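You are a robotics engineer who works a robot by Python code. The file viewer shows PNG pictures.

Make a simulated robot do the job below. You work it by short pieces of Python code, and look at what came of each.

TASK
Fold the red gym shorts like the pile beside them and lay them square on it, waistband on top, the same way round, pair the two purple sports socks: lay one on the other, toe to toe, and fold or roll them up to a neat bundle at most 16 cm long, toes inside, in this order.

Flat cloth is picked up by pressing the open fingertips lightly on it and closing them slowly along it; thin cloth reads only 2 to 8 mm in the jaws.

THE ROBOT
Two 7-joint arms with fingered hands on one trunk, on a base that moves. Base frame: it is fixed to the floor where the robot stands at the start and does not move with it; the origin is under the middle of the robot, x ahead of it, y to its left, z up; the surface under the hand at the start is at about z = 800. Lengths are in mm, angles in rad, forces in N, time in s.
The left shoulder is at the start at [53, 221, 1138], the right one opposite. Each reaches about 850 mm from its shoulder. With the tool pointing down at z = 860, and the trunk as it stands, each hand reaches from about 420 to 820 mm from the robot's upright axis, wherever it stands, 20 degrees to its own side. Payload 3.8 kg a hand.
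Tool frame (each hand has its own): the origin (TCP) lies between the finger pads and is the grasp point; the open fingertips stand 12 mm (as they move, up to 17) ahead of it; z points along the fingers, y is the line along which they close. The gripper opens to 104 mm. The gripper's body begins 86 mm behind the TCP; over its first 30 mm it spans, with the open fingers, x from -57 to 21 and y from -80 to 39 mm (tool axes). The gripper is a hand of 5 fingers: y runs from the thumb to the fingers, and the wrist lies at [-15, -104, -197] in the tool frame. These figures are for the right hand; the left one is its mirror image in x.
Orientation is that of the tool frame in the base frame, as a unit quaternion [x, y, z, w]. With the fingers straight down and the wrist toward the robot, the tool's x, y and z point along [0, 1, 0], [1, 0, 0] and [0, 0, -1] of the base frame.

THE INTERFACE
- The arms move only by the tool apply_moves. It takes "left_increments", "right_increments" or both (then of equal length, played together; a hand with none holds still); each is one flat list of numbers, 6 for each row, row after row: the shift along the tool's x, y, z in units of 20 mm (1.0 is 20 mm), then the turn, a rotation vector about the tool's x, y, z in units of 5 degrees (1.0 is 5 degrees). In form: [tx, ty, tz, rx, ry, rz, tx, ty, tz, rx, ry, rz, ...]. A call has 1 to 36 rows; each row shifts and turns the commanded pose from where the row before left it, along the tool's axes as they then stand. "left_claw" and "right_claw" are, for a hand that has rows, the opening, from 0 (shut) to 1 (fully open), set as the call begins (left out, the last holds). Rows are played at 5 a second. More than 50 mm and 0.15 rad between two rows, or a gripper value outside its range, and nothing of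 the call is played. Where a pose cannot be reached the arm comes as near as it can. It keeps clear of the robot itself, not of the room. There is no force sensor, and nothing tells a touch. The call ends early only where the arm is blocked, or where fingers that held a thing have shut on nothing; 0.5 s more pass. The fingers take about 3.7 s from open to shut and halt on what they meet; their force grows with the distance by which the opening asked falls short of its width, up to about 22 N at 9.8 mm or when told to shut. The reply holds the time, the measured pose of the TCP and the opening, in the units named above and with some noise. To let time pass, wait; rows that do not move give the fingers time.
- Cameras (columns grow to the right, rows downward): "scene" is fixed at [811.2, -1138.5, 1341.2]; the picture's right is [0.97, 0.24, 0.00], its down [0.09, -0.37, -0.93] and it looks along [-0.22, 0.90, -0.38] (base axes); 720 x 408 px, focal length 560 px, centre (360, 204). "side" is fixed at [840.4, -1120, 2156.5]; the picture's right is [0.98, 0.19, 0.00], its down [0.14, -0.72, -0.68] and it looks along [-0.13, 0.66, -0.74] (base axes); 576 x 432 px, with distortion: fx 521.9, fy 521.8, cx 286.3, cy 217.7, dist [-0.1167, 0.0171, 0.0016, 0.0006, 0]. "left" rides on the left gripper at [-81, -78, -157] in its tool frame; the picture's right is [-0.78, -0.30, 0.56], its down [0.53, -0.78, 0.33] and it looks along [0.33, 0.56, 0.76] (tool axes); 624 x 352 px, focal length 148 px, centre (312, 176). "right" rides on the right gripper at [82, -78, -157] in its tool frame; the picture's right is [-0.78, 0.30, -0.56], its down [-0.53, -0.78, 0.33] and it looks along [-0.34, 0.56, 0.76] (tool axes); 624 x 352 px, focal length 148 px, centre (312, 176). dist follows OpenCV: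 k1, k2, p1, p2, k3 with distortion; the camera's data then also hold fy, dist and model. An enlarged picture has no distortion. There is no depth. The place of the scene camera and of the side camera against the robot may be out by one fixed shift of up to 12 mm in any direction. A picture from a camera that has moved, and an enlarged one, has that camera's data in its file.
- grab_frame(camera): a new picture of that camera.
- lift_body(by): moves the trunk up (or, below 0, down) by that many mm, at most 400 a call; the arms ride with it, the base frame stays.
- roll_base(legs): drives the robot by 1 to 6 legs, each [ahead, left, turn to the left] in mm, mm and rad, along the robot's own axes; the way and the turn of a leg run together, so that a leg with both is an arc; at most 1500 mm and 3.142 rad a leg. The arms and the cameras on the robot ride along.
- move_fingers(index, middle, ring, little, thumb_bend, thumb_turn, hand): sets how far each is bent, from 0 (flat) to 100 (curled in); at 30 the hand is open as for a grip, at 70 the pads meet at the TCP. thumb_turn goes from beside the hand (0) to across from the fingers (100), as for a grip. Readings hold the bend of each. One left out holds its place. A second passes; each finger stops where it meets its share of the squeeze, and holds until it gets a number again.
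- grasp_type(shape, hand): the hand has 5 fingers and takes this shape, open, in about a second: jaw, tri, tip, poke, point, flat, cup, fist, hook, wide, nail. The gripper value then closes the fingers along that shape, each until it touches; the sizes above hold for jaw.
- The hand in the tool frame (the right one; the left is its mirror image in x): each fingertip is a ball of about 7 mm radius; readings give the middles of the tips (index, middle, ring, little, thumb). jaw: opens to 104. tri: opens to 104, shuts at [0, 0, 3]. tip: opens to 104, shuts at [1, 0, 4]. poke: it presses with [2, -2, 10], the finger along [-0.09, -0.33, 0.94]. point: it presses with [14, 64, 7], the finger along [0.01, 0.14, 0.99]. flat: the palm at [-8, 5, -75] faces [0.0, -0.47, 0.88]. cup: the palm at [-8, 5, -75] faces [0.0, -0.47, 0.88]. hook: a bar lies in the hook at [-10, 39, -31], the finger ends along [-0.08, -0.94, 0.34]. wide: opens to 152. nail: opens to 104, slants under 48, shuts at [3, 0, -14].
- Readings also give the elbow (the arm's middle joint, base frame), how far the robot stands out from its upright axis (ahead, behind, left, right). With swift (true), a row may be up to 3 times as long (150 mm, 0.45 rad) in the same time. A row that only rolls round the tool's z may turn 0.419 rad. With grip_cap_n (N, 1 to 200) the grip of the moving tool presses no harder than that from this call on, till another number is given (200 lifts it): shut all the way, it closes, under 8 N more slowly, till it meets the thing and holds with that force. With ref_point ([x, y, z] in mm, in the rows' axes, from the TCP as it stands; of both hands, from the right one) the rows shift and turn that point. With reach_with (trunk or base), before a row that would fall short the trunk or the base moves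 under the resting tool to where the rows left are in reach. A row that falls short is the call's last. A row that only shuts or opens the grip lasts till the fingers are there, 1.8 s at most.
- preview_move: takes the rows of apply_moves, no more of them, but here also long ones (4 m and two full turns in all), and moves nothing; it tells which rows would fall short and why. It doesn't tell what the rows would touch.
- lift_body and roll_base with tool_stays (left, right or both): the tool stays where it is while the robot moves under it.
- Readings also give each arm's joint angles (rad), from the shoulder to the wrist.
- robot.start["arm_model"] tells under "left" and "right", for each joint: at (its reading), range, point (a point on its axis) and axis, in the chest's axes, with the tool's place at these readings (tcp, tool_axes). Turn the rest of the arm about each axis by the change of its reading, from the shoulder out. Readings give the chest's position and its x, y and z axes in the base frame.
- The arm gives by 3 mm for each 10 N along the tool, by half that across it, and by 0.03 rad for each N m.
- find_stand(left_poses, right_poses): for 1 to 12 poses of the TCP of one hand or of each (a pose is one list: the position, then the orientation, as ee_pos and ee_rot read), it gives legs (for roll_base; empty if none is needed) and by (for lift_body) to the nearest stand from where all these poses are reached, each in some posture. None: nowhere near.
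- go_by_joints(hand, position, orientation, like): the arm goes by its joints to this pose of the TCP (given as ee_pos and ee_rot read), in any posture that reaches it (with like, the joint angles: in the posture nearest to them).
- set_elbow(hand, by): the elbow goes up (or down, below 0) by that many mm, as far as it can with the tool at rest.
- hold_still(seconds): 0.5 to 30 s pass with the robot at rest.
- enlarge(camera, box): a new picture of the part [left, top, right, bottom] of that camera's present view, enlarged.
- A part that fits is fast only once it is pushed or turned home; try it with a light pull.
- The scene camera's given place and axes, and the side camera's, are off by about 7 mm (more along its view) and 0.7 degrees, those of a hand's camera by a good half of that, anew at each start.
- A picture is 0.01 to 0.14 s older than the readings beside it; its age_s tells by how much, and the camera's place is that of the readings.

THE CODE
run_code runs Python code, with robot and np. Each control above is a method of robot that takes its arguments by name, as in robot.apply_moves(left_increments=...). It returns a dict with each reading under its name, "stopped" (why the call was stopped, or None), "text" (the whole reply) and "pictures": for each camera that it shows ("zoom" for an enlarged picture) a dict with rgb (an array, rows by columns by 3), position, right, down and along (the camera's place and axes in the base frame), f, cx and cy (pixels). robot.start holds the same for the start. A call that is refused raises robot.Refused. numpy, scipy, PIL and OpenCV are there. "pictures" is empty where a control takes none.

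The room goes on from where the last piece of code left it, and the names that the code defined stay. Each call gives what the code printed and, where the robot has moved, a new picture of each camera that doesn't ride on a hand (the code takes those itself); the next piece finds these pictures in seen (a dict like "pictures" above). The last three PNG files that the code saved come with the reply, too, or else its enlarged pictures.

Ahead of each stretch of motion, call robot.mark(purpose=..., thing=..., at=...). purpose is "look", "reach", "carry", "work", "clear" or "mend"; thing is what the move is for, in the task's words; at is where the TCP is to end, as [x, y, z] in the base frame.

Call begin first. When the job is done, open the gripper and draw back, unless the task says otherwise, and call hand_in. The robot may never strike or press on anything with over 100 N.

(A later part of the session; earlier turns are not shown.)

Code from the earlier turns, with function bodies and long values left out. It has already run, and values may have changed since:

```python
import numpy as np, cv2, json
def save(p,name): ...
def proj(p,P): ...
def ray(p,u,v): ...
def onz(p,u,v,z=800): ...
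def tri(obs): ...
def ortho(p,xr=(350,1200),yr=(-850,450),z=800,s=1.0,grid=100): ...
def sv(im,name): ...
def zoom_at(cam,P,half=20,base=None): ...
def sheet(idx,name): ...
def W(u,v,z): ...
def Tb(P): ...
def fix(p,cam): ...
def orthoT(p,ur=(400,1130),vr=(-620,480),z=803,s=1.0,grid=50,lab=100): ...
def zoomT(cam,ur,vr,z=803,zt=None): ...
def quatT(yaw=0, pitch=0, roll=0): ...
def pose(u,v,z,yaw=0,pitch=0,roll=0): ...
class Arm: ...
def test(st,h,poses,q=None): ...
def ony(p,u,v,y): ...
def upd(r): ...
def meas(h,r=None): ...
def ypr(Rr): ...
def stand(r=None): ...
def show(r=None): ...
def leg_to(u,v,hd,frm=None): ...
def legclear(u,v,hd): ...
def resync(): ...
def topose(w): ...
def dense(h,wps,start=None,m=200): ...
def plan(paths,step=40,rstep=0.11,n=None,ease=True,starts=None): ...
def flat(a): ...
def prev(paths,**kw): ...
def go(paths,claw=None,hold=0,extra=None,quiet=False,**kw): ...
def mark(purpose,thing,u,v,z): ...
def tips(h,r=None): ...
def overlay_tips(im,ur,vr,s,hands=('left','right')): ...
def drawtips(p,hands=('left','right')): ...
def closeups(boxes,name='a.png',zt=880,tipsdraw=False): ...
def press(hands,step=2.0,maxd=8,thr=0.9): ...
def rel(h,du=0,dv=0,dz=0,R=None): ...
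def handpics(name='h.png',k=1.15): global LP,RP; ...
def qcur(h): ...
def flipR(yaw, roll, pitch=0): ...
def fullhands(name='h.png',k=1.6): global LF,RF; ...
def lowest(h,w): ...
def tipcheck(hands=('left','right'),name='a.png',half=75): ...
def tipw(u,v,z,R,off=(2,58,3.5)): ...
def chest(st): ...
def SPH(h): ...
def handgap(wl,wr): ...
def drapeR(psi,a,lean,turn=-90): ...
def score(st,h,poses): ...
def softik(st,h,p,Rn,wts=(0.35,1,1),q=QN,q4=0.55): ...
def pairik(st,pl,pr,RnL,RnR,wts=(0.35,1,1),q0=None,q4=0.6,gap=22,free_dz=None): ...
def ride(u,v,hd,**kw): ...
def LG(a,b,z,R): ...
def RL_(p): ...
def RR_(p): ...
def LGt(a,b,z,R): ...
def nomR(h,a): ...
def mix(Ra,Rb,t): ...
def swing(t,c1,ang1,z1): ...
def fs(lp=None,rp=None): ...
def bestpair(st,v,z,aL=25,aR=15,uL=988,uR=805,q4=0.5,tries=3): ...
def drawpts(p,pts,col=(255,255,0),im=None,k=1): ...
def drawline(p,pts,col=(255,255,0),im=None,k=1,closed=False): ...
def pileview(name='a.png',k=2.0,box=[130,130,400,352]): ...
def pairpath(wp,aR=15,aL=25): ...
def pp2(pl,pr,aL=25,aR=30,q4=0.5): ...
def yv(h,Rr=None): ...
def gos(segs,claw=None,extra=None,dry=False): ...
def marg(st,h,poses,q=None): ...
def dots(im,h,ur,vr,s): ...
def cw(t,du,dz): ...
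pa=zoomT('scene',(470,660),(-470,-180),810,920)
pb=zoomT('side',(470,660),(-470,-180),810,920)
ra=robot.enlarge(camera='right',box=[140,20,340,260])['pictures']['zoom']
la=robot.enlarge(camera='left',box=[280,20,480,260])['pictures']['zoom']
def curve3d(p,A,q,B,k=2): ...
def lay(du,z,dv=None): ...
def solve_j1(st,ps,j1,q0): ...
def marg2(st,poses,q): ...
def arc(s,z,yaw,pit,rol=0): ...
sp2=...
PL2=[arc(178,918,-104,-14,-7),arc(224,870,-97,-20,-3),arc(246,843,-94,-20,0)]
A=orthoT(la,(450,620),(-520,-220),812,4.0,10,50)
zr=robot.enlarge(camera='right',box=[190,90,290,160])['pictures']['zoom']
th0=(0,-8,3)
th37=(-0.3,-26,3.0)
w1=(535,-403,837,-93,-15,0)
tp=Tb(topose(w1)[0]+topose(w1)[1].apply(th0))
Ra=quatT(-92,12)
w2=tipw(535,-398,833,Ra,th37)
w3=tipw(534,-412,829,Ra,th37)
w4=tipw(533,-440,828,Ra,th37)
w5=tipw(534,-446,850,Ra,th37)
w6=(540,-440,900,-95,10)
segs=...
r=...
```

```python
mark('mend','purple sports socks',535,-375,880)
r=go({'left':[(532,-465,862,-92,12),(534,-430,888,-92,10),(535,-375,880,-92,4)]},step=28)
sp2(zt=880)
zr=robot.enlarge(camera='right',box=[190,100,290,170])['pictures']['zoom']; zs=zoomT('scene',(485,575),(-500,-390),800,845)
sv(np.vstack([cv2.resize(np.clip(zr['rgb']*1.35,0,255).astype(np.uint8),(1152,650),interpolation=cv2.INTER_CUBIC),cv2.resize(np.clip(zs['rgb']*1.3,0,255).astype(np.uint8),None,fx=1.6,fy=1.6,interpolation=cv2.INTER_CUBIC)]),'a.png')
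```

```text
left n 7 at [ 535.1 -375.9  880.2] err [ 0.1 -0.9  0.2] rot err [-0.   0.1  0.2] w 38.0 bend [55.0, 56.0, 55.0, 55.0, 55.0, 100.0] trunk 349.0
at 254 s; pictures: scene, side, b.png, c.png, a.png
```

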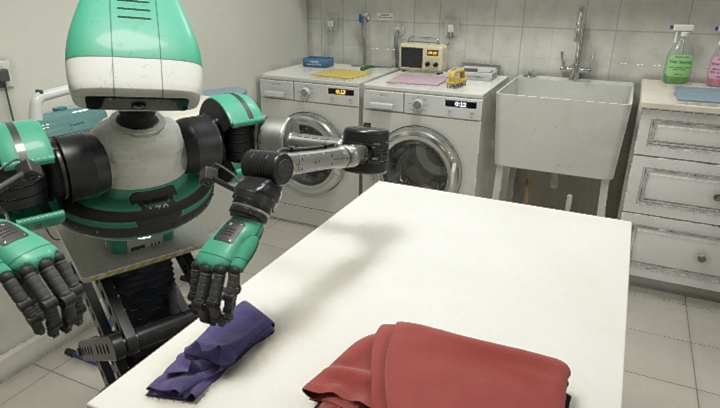

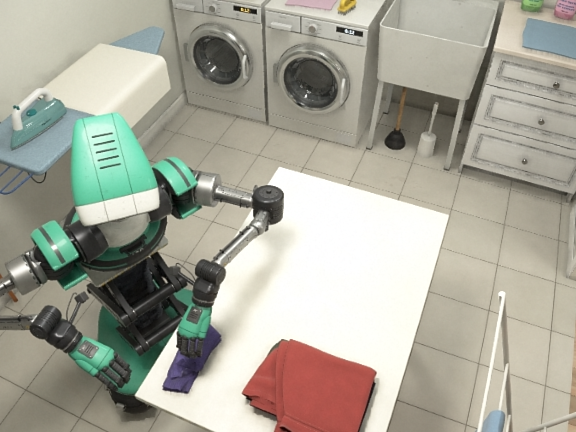

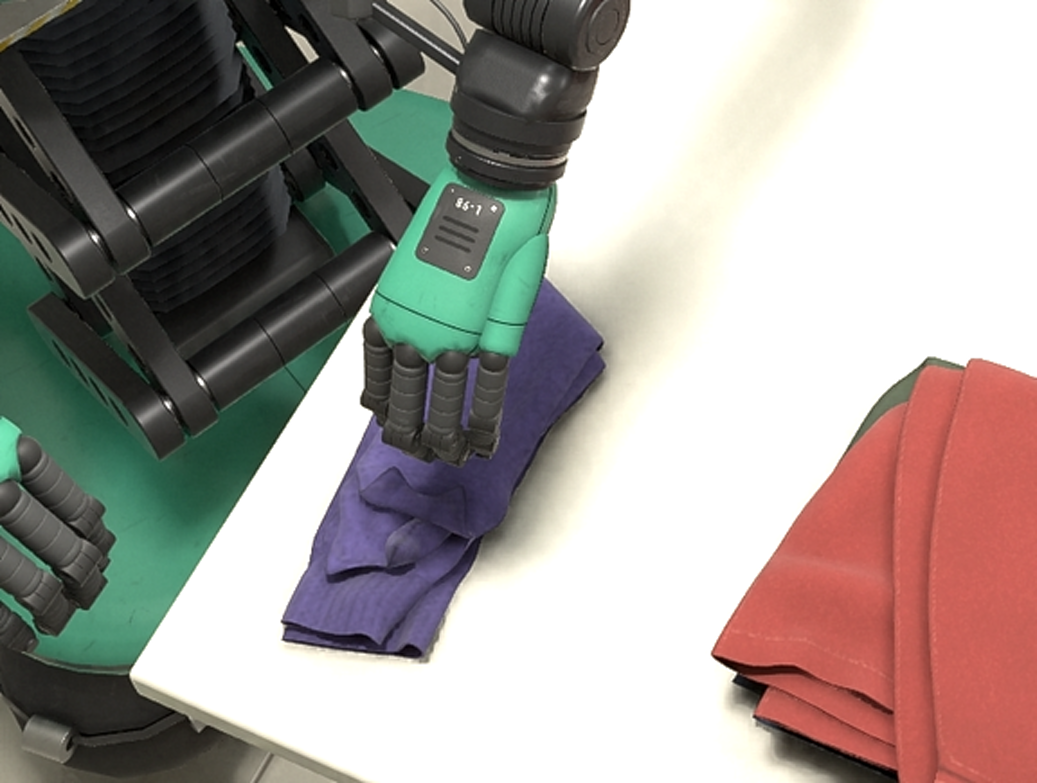

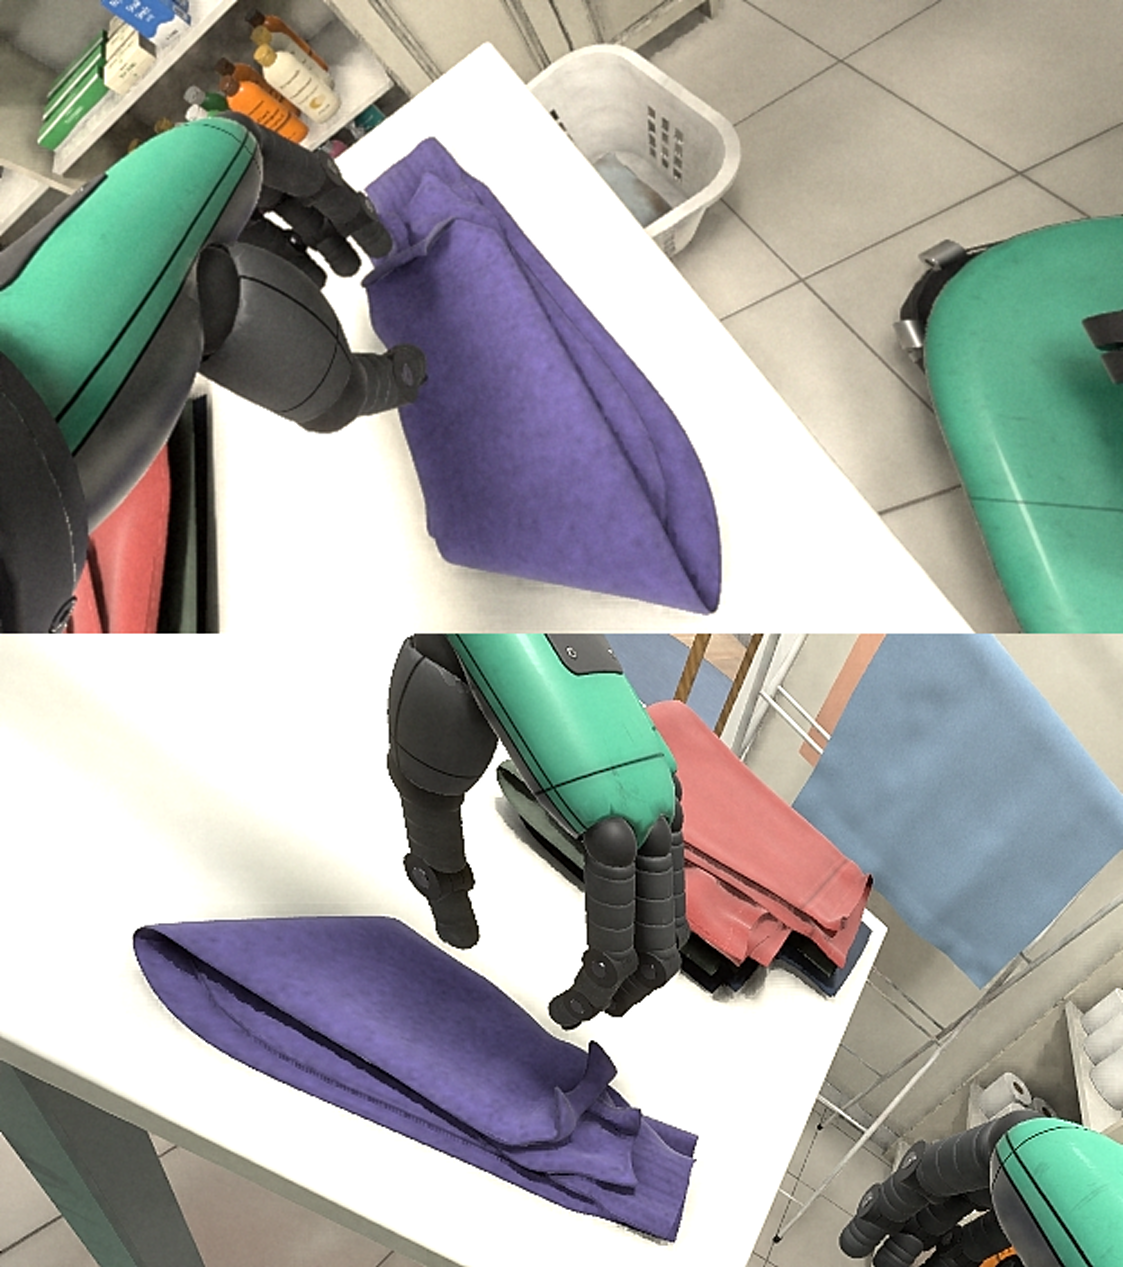

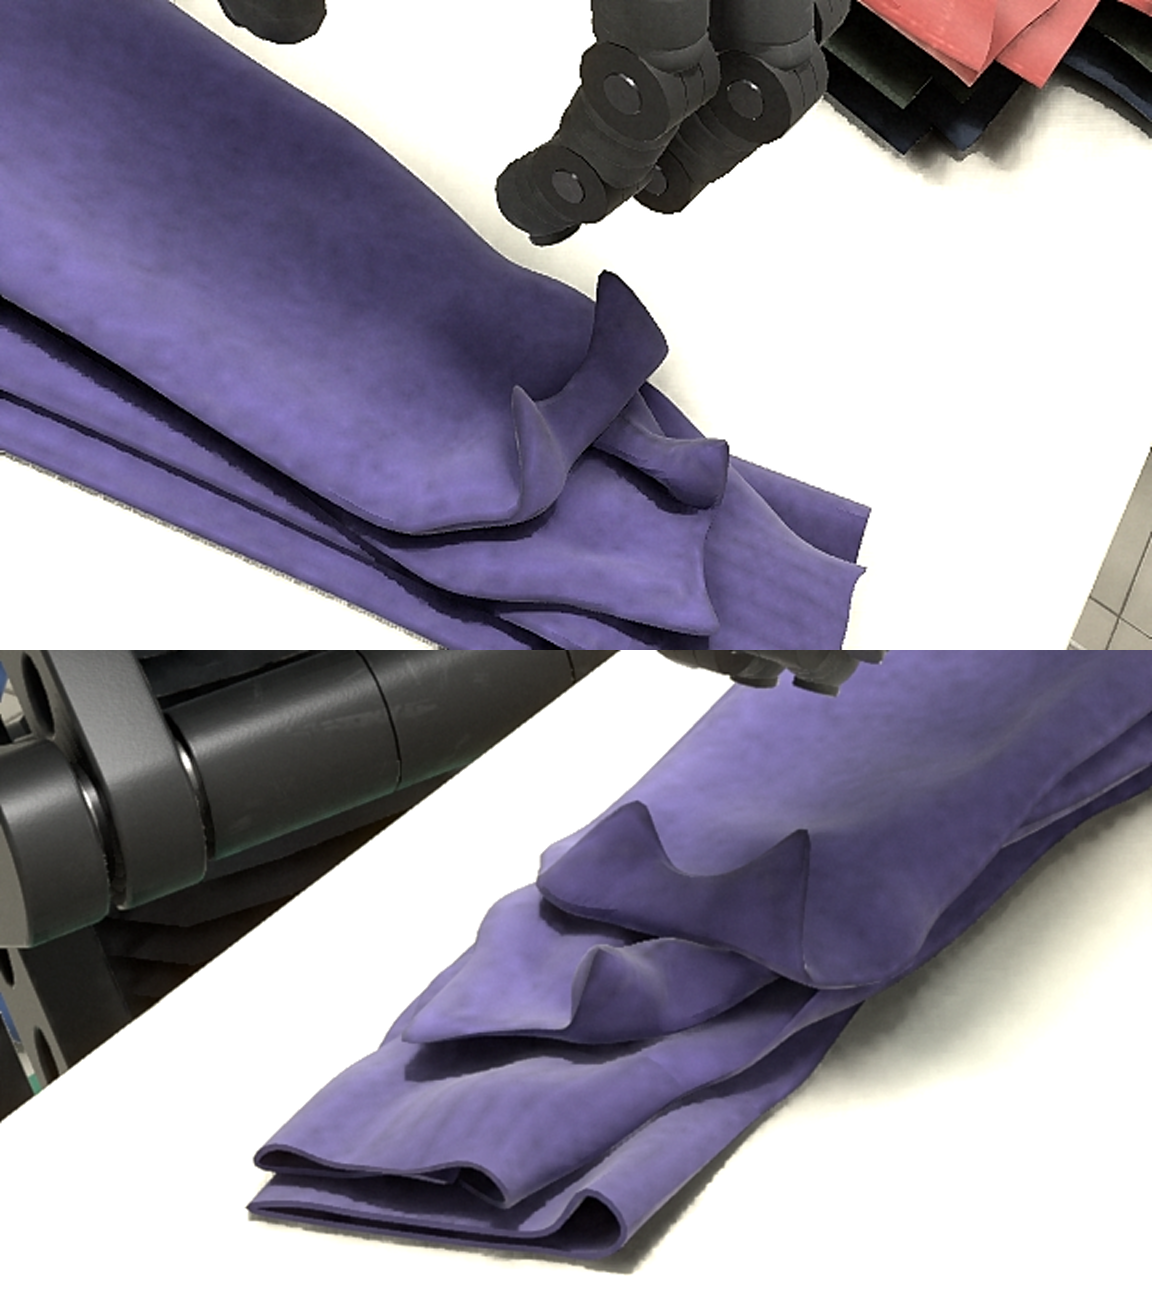

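```python
A=orthoT(la,(450,620),(-520,-220),810,4.0,10,50); sv(A,'a.png')
print('outer corner',Tb(tri([(la,712/1.8,612/1.8),(ra,137/1.8,(935-633.6)/1.8)])[0]).round())
print('lip tips',Tb(tri([(zr,517*624/1152,386*352/650),(zs,640/1.6,(802-650)/1.6)])[0]).round(),Tb(tri([(zr,605*624/1152,271*352/650),(zs,807/1.6,(829-650)/1.6)])[0]).round())
print('lower tips',Tb(tri([(zr,717*624/1152,632*352/650),(zs,403/1.6,(1040-650)/1.6)])[0]).round(),Tb(tri([(zr,727*624/1152,441*352/650),(zs,598/1.6,(948-650)/1.6)])[0]).round())
print('cuff',Tb(tri([(zr,866*624/1152,569*352/650),(zs,510/1.6,(1203-650)/1.6)])[0]).round(),Tb(tri([(zr,870*624/1152,509*352/650),(zs,620/1.6,(1215-650)/1.6)])[0]).round())
```

```text
outer corner [ 493. -261.  804.]
lip tips [ 519. -418.  837.] [ 557. -415.  841.]
lower tips [ 508. -475.  817.] [ 540. -455.  835.]
cuff [ 552. -496.  812.] [ 571. -489.  811.]
at 254 s; pictures: a.png
```

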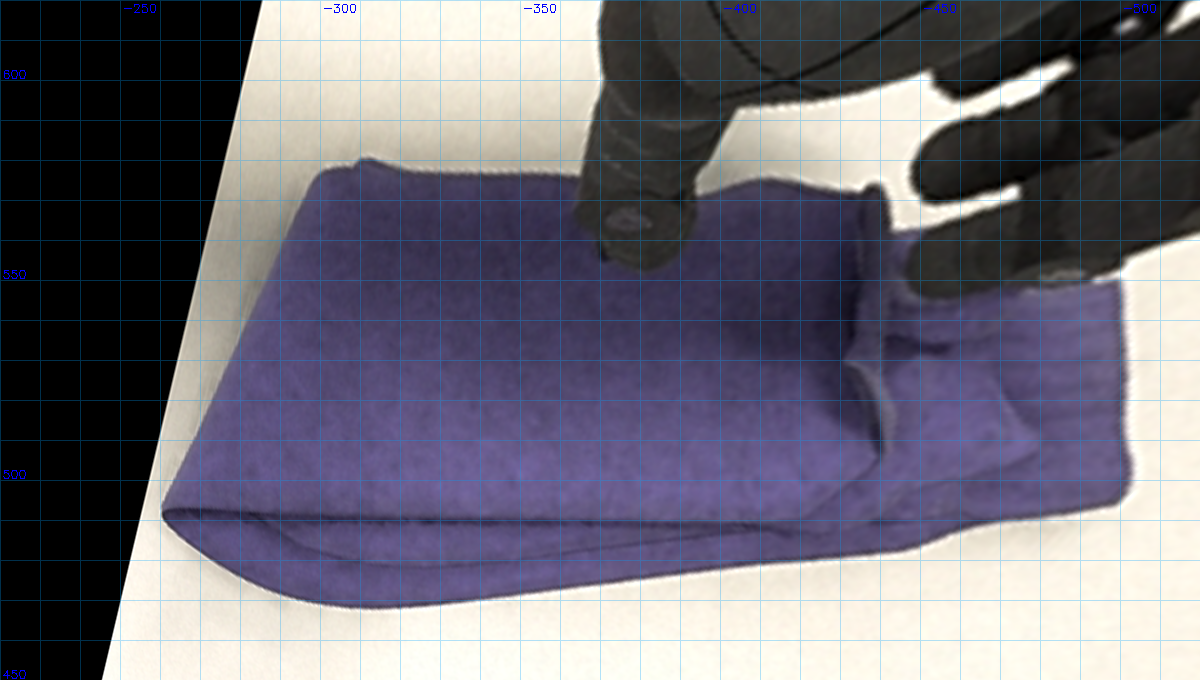

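```python
fg=(0,26,3.5); Rk=quatT(-90,-15)
k0=tipw(521,-460,872,quatT(-91,-8),fg); k1=tipw(519,-490,845,Rk,fg); k2=tipw(519,-489,822.5,Rk,fg)
k3=tipw(520,-455,823,Rk,fg); k4=tipw(522,-432,829,Rk,fg); k5=tipw(523,-412,834,Rk,fg)
segs=[({'left':[k0,k1,k2]},dict(step=24,rstep=0.1)),({'left':[k3,k4,k5]},dict(n=8,ease=False))]
r=gos(segs,dry=True)
if 'every row' in r['text']:
    mark('mend','purple sports socks',*k5[:3])
    r=gos(segs)
    def sp3():
        global zr,zs,la
        zr=robot.enlarge(camera='right',box=[170,90,300,180])['pictures']['zoom']; zs=zoomT('scene',(475,585),(-510,-350),800,860)
        sv(np.vstack([cv2.resize(np.clip(zr['rgb']*1.35,0,255).astype(np.uint8),(1152,650),interpolation=cv2.INTER_CUBIC),cv2.resize(np.clip(zs['rgb']*1.3,0,255).astype(np.uint8),None,fx=1.6,fy=1.6,interpolation=cv2.INTER_CUBIC)]),'a.png')
        la=robot.enlarge(camera='left',box=[264,110,474,300])['pictures']['zoom']; sv(cv2.resize(np.clip(la['rgb']*1.25,0,255).astype(np.uint8),None,fx=1.8,fy=1.8,interpolation=cv2.INTER_CUBIC),'c.png')
    sp3()
```

```text
16 rows: every row is in reach
left fingertips at the last pose, as now bent (base frame): [[420.0, -511.0, 834.0], [437.0, -514.0, 834.0], [453.0, -519.0, 837.0], [465.0, -528.0, 849.0], [436.0, -462.0, 849.0]]
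left n 16 at [ 522.6 -388.7  845.3] err [-0.4 -0.9  1.2] rot err [ 0.1  0.1 -0. ] w 38.0 bend [55.0, 56.0, 55.0, 55.0, 55.0, 100.0] trunk 349.0
at 258 s; pictures: scene, side, a.png, c.png
```

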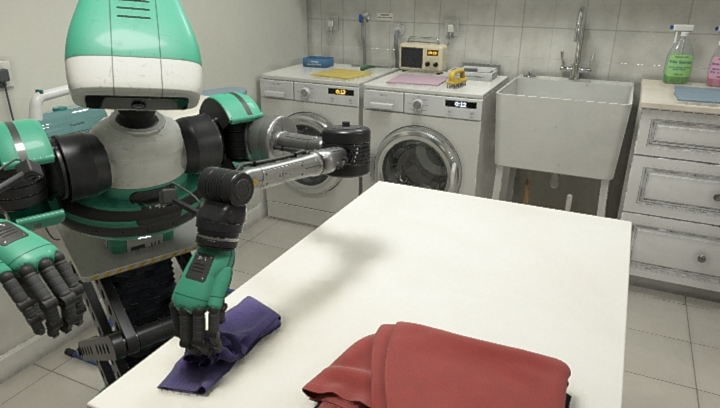

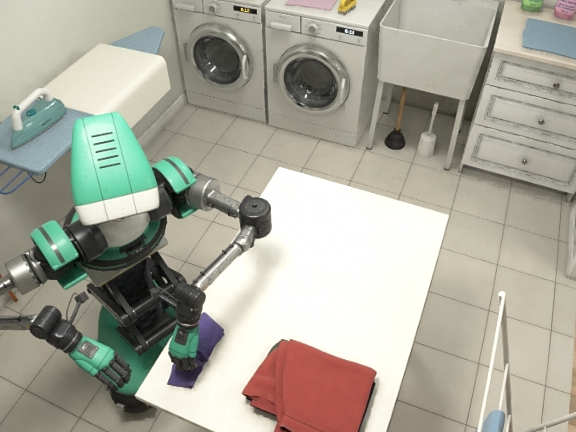

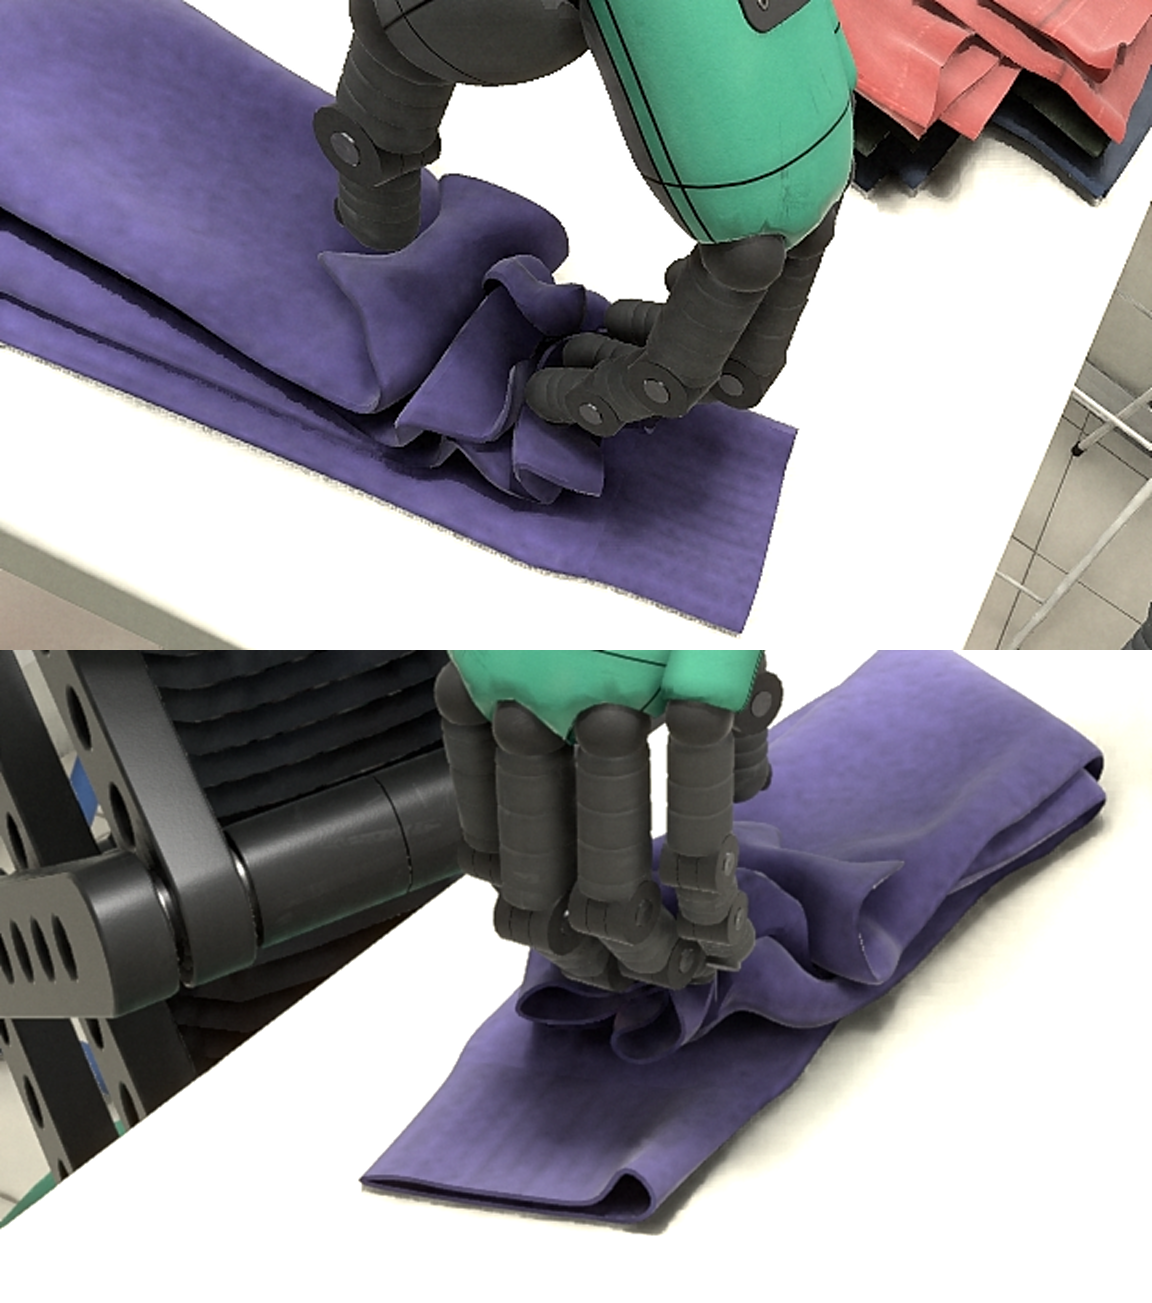

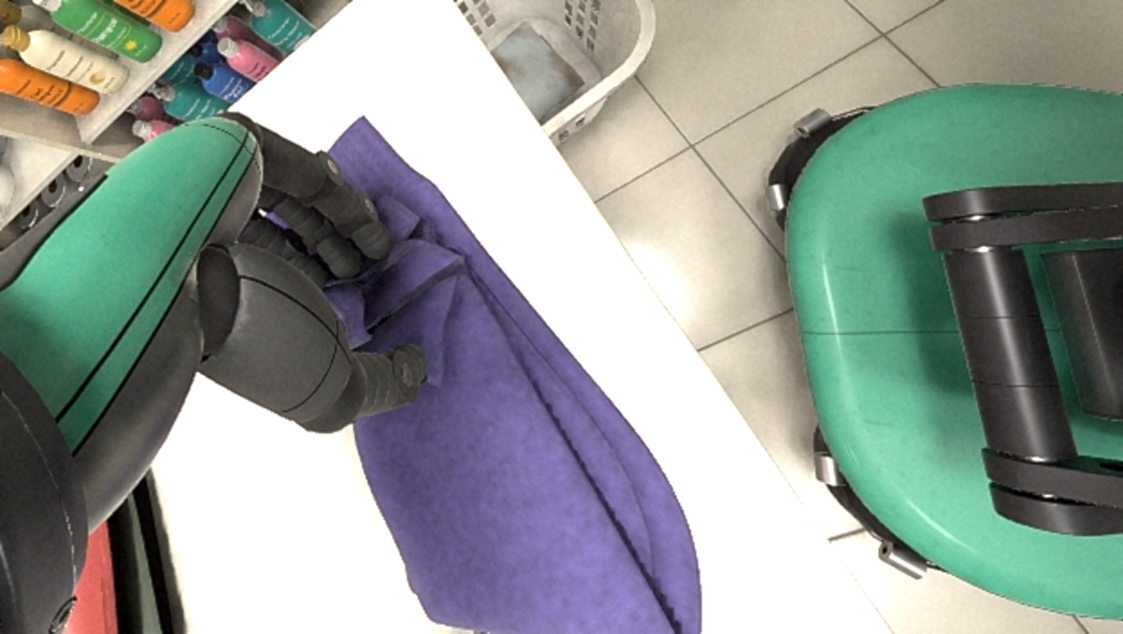

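```python
def T2(a,b): 
    X,e=tri([(zr,a[0]*624/1152,a[1]*352/650),(zs,b[0]/1.6,(b[1]-650)/1.6)]); return Tb(X).round(),round(e[0],1)
print('bottom cuff',T2((740,633),(361,1181)),T2((797,430),(648,1190)))
print('inner cuff corner',T2((598,495),(520,1010)))
print('upper tip',T2((319,255),(775,827)))
print([Tb(t).round(0).tolist() for t in tips('left')])
z7=robot.enlarge(camera='right',box=[215,120,265,165])['pictures']['zoom']; z8=zoomT('scene',(505,560),(-450,-405),805,840); z9=zoomT('side',(490,575),(-490,-380),805,840)
sv(np.vstack([cv2.resize(np.clip(z7['rgb']*1.5,0,255).astype(np.uint8),(1152,650),interpolation=cv2.INTER_CUBIC),cv2.resize(np.clip(z8['rgb']*1.5,0,255).astype(np.uint8),None,fx=1.6,fy=1.6,interpolation=cv2.INTER_CUBIC)]),'a.png')
```

```text
bottom cuff (array([ 503., -490.,  801.]), np.float64(0.7)) (array([ 574., -472.,  810.]), np.float64(0.3))
inner cuff corner (array([ 508., -439.,  816.]), np.float64(1.0))
upper tip (array([ 522., -356.,  821.]), np.float64(0.9))
[[517.0, -413.0, 834.0], [533.0, -413.0, 834.0], [551.0, -413.0, 837.0], [565.0, -420.0, 849.0], [523.0, -362.0, 850.0]]
at 258 s; pictures: a.png
```

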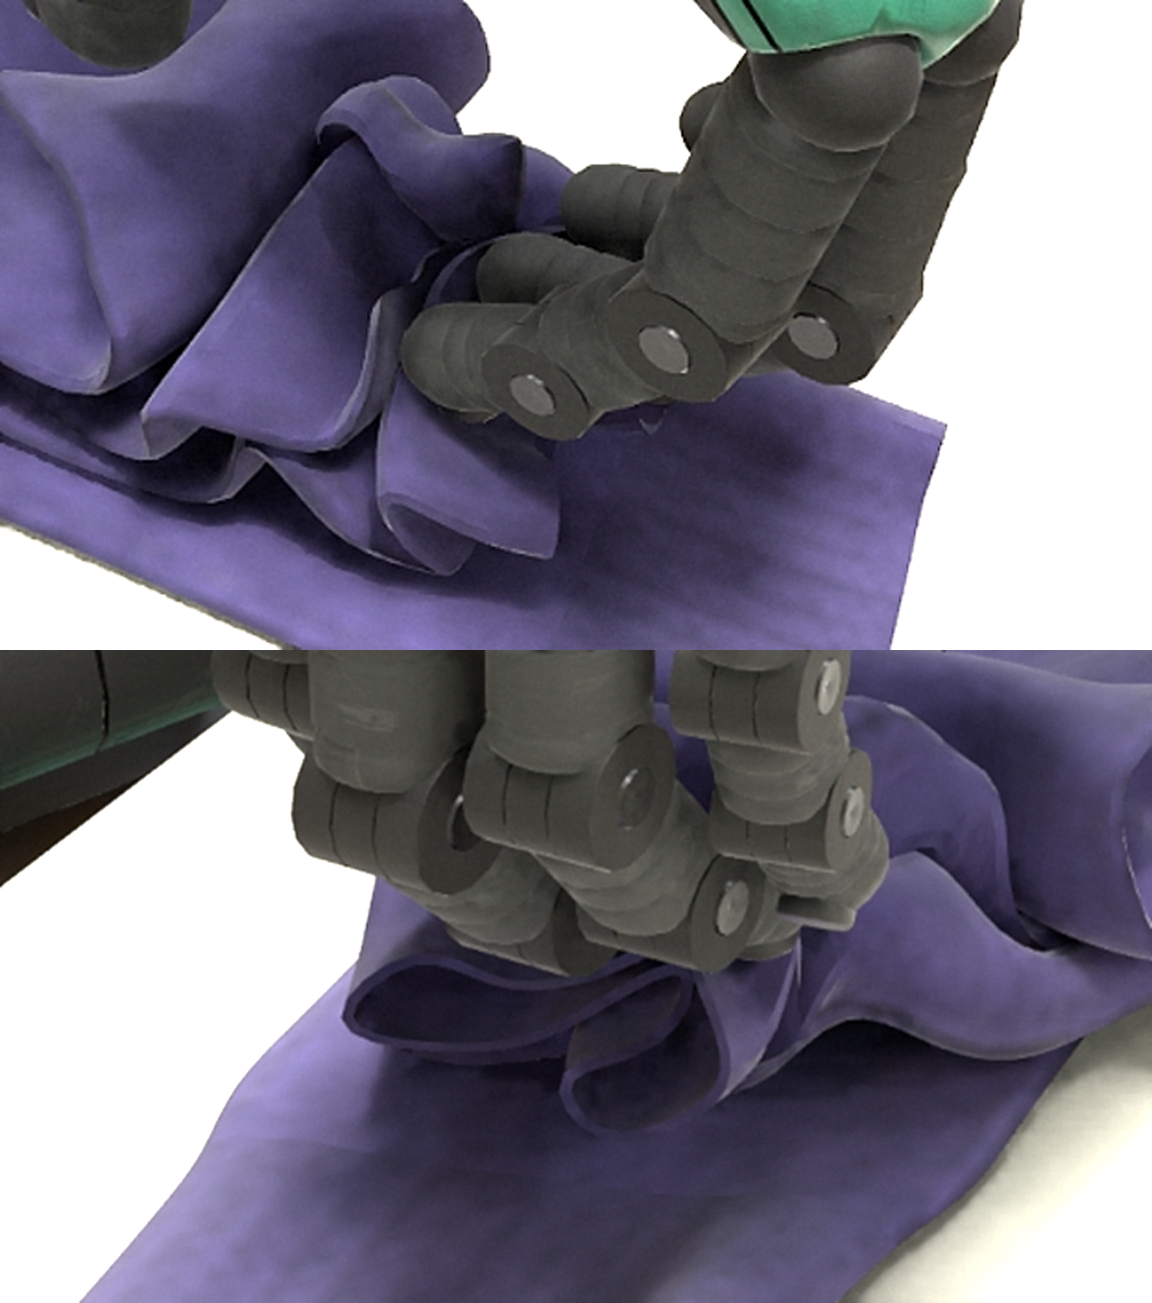

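```python
m1=tipw(523,-416,826,quatT(-90,-15),fg)
m2=tipw(522,-444,823,quatT(-90,-15),(0,40,3.5)); m3=tipw(521,-468,821.5,quatT(-90,-14),(0,43,3.5))
mark('mend','purple sports socks',*m3[:3])
go({'left':[m1]},n=2,ease=False)
r=gos([({'left':[m2]},dict(n=5,ease=False)),({'left':[m3]},dict(n=4,ease=False))],claw={'left':0.69})
print([Tb(t).round(0).tolist() for t in tips('left')])
sp3()
```

```text
left n 2 at [ 523.  -392.   837.1] err [ 0.  -0.2  1. ] rot err [0.2 0.3 0. ] w 38.0 bend [55.0, 56.0, 55.0, 55.0, 55.0, 100.0] trunk 349.0
left n 9 at [ 520.6 -427.6  836.7] err [-0.4 -0.5  1.4] rot err [ 0.2  0.2 -0. ] w 70.1 bend [42.0, 43.0, 42.0, 45.0, 44.0, 99.0] trunk 349.0
[[514.0, -468.0, 822.0], [533.0, -468.0, 823.0], [549.0, -471.0, 825.0], [562.0, -473.0, 838.0], [521.0, -385.0, 844.0]]
at 261 s; pictures: scene, side, a.png, c.png
```

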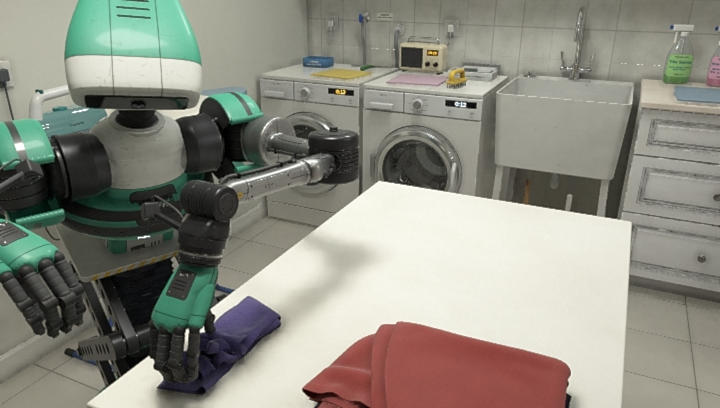

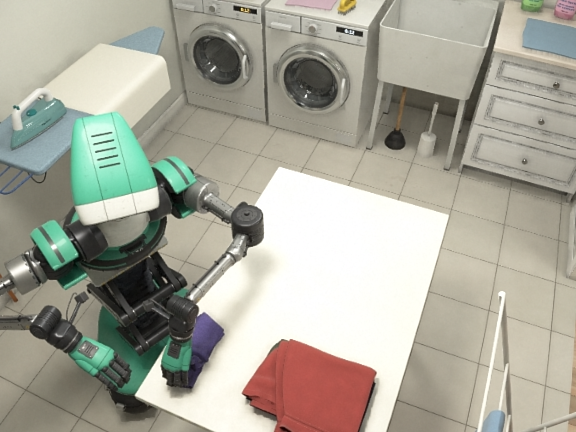

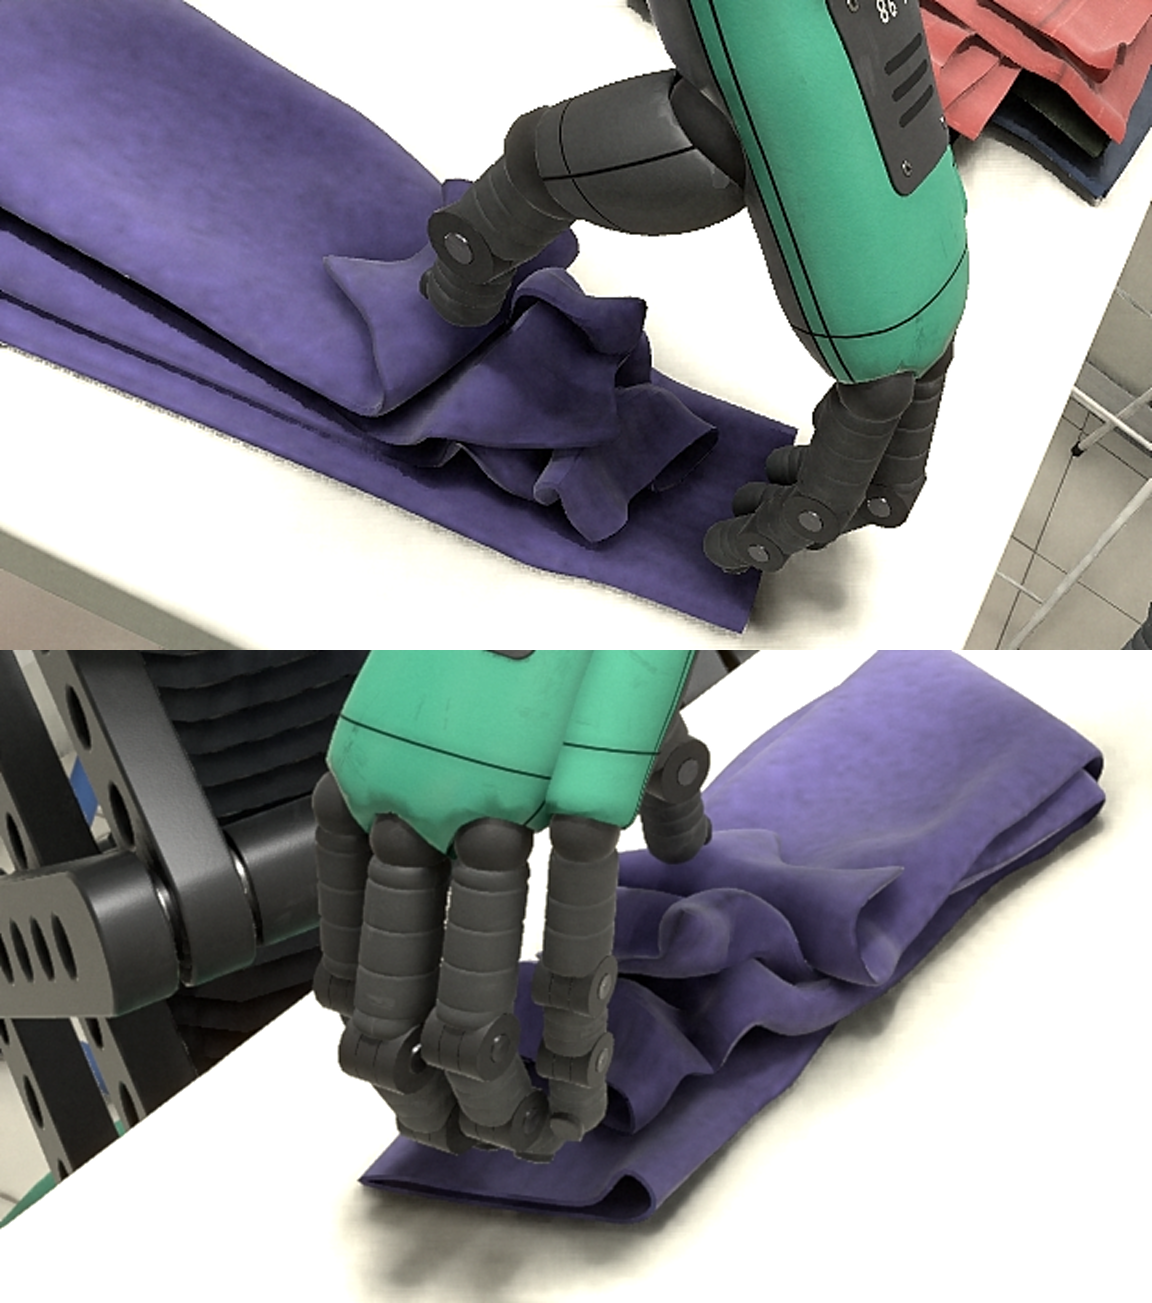

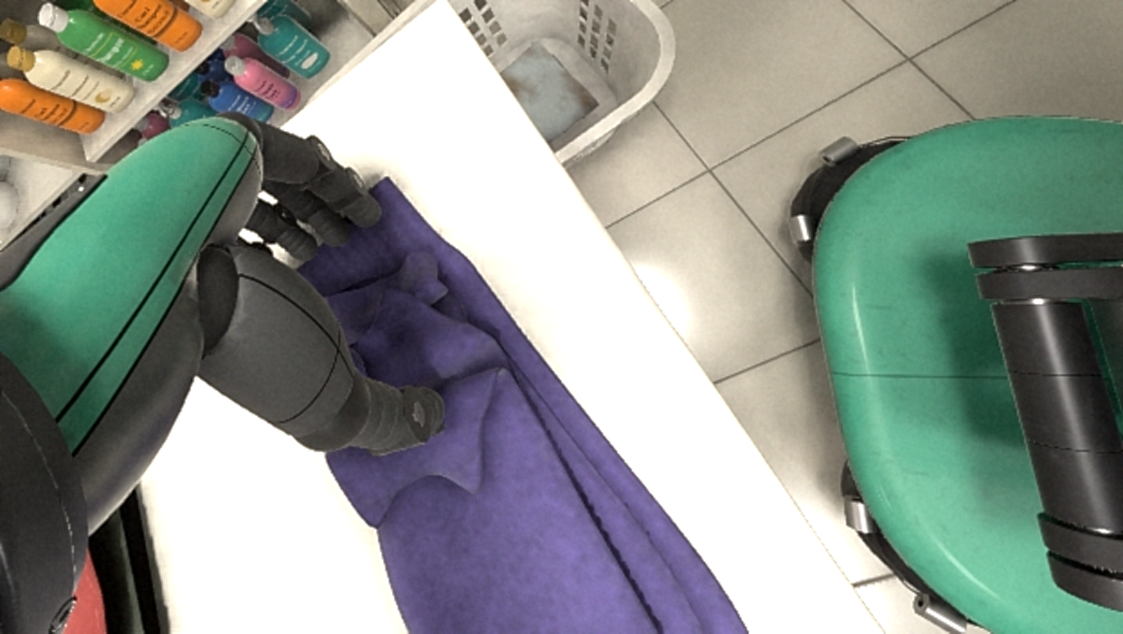

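```python
z7=robot.enlarge(camera='right',box=[225,125,275,170])['pictures']['zoom']; z8=zoomT('scene',(500,570),(-465,-405),803,840)
I7=cv2.resize(np.clip(z7['rgb']*1.9,0,255).astype(np.uint8),None,fx=2,fy=2,interpolation=cv2.INTER_CUBIC); I8=cv2.resize(np.clip(z8['rgb']*1.8,0,255).astype(np.uint8),None,fx=1.733,fy=1.733,interpolation=cv2.INTER_CUBIC)
sv(np.vstack([I7,I8[:,:1248]]),'a.png')
A=orthoT(la,(480,590),(-500,-340),815,7.0,10,10); dots(A,'left',(480,590),(-500,-340),7)
B=orthoT(z7,(480,590),(-500,-340),815,7.0,10,10)
sv(np.clip(np.vstack([A,B])*1.6,0,255).astype(np.uint8),'b.png')
```

```text
at 261 s; pictures: a.png, b.png
```

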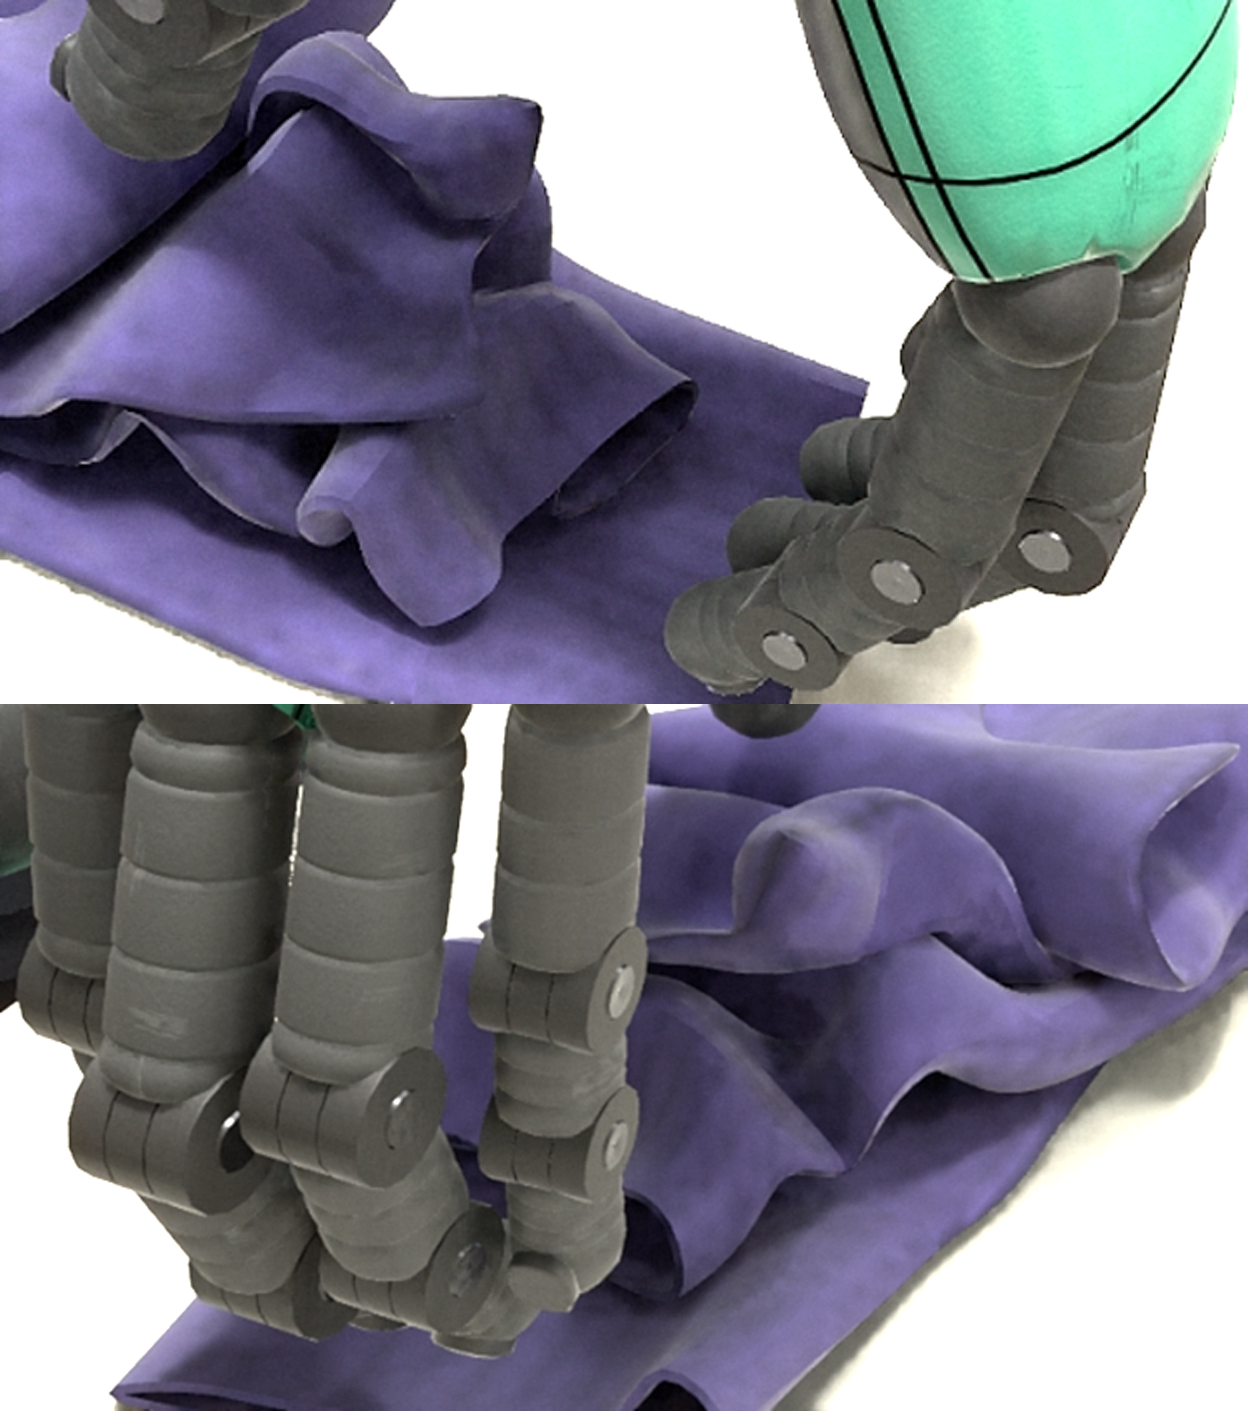

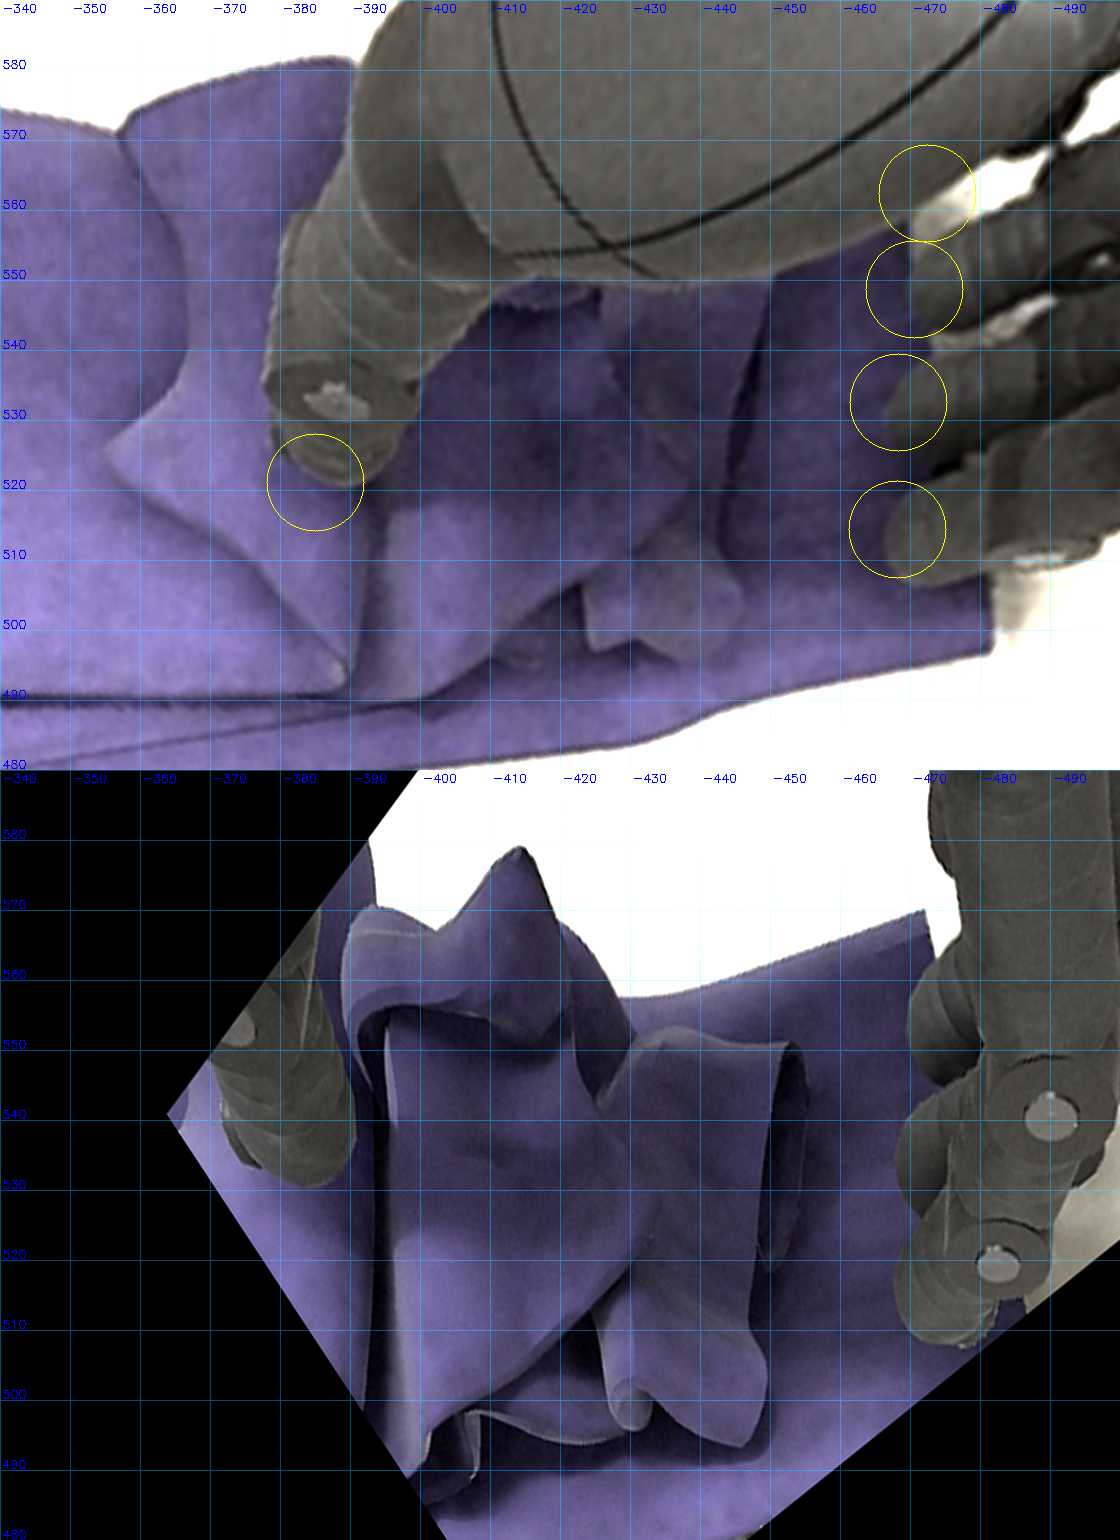

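```python
Rp=quatT(-90,-8.5); th20=(-0.3,-17,3.0)
n1=(530,-432,853,-90,-12); n2=tipw(541,-429,852,Rp,th20); n3=tipw(541,-429,824,Rp,th20)
print(np.round(n2[:3]),np.round(n3[:3]))
mark('mend','purple sports socks',*n3[:3])
r=gos([({'left':[n1]},dict(n=3,ease=False)),({'left':[n2]},dict(n=6,ease=False)),({'left':[n3]},dict(n=4,ease=False))],claw={'left':0.19})
print([Tb(t).round(0).tolist() for t in tips('left')])
def sp4():
    global z7,z8
    z7=robot.enlarge(camera='right',box=[215,120,285,180])['pictures']['zoom']; z8=zoomT('scene',(495,580),(-490,-395),803,840)
    I7=cv2.resize(np.clip(z7['rgb']*1.7,0,255).astype(np.uint8),None,fx=2,fy=2,interpolation=cv2.INTER_CUBIC); I8=cv2.resize(np.clip(z8['rgb']*1.7,0,255).astype(np.uint8),None,fx=1.734,fy=1.734,interpolation=cv2.INTER_CUBIC)
    sv(np.vstack([I7,I8[:,:1248]]),'a.png')
sp4()
```

```text
[ 541. -446.  852.] [ 541. -446.  824.]
left n 13 at [ 541.7 -446.6  825.3] err [ 0.4 -0.4  0.8] rot err [-0.1  0.1  0. ] w 20.8 bend [63.0, 62.0, 62.0, 62.0, 62.0, 100.0] trunk 349.0
[[536.0, -463.0, 818.0], [552.0, -463.0, 819.0], [570.0, -464.0, 822.0], [585.0, -467.0, 835.0], [541.0, -428.0, 825.0]]
at 264 s; pictures: scene, side, a.png
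```

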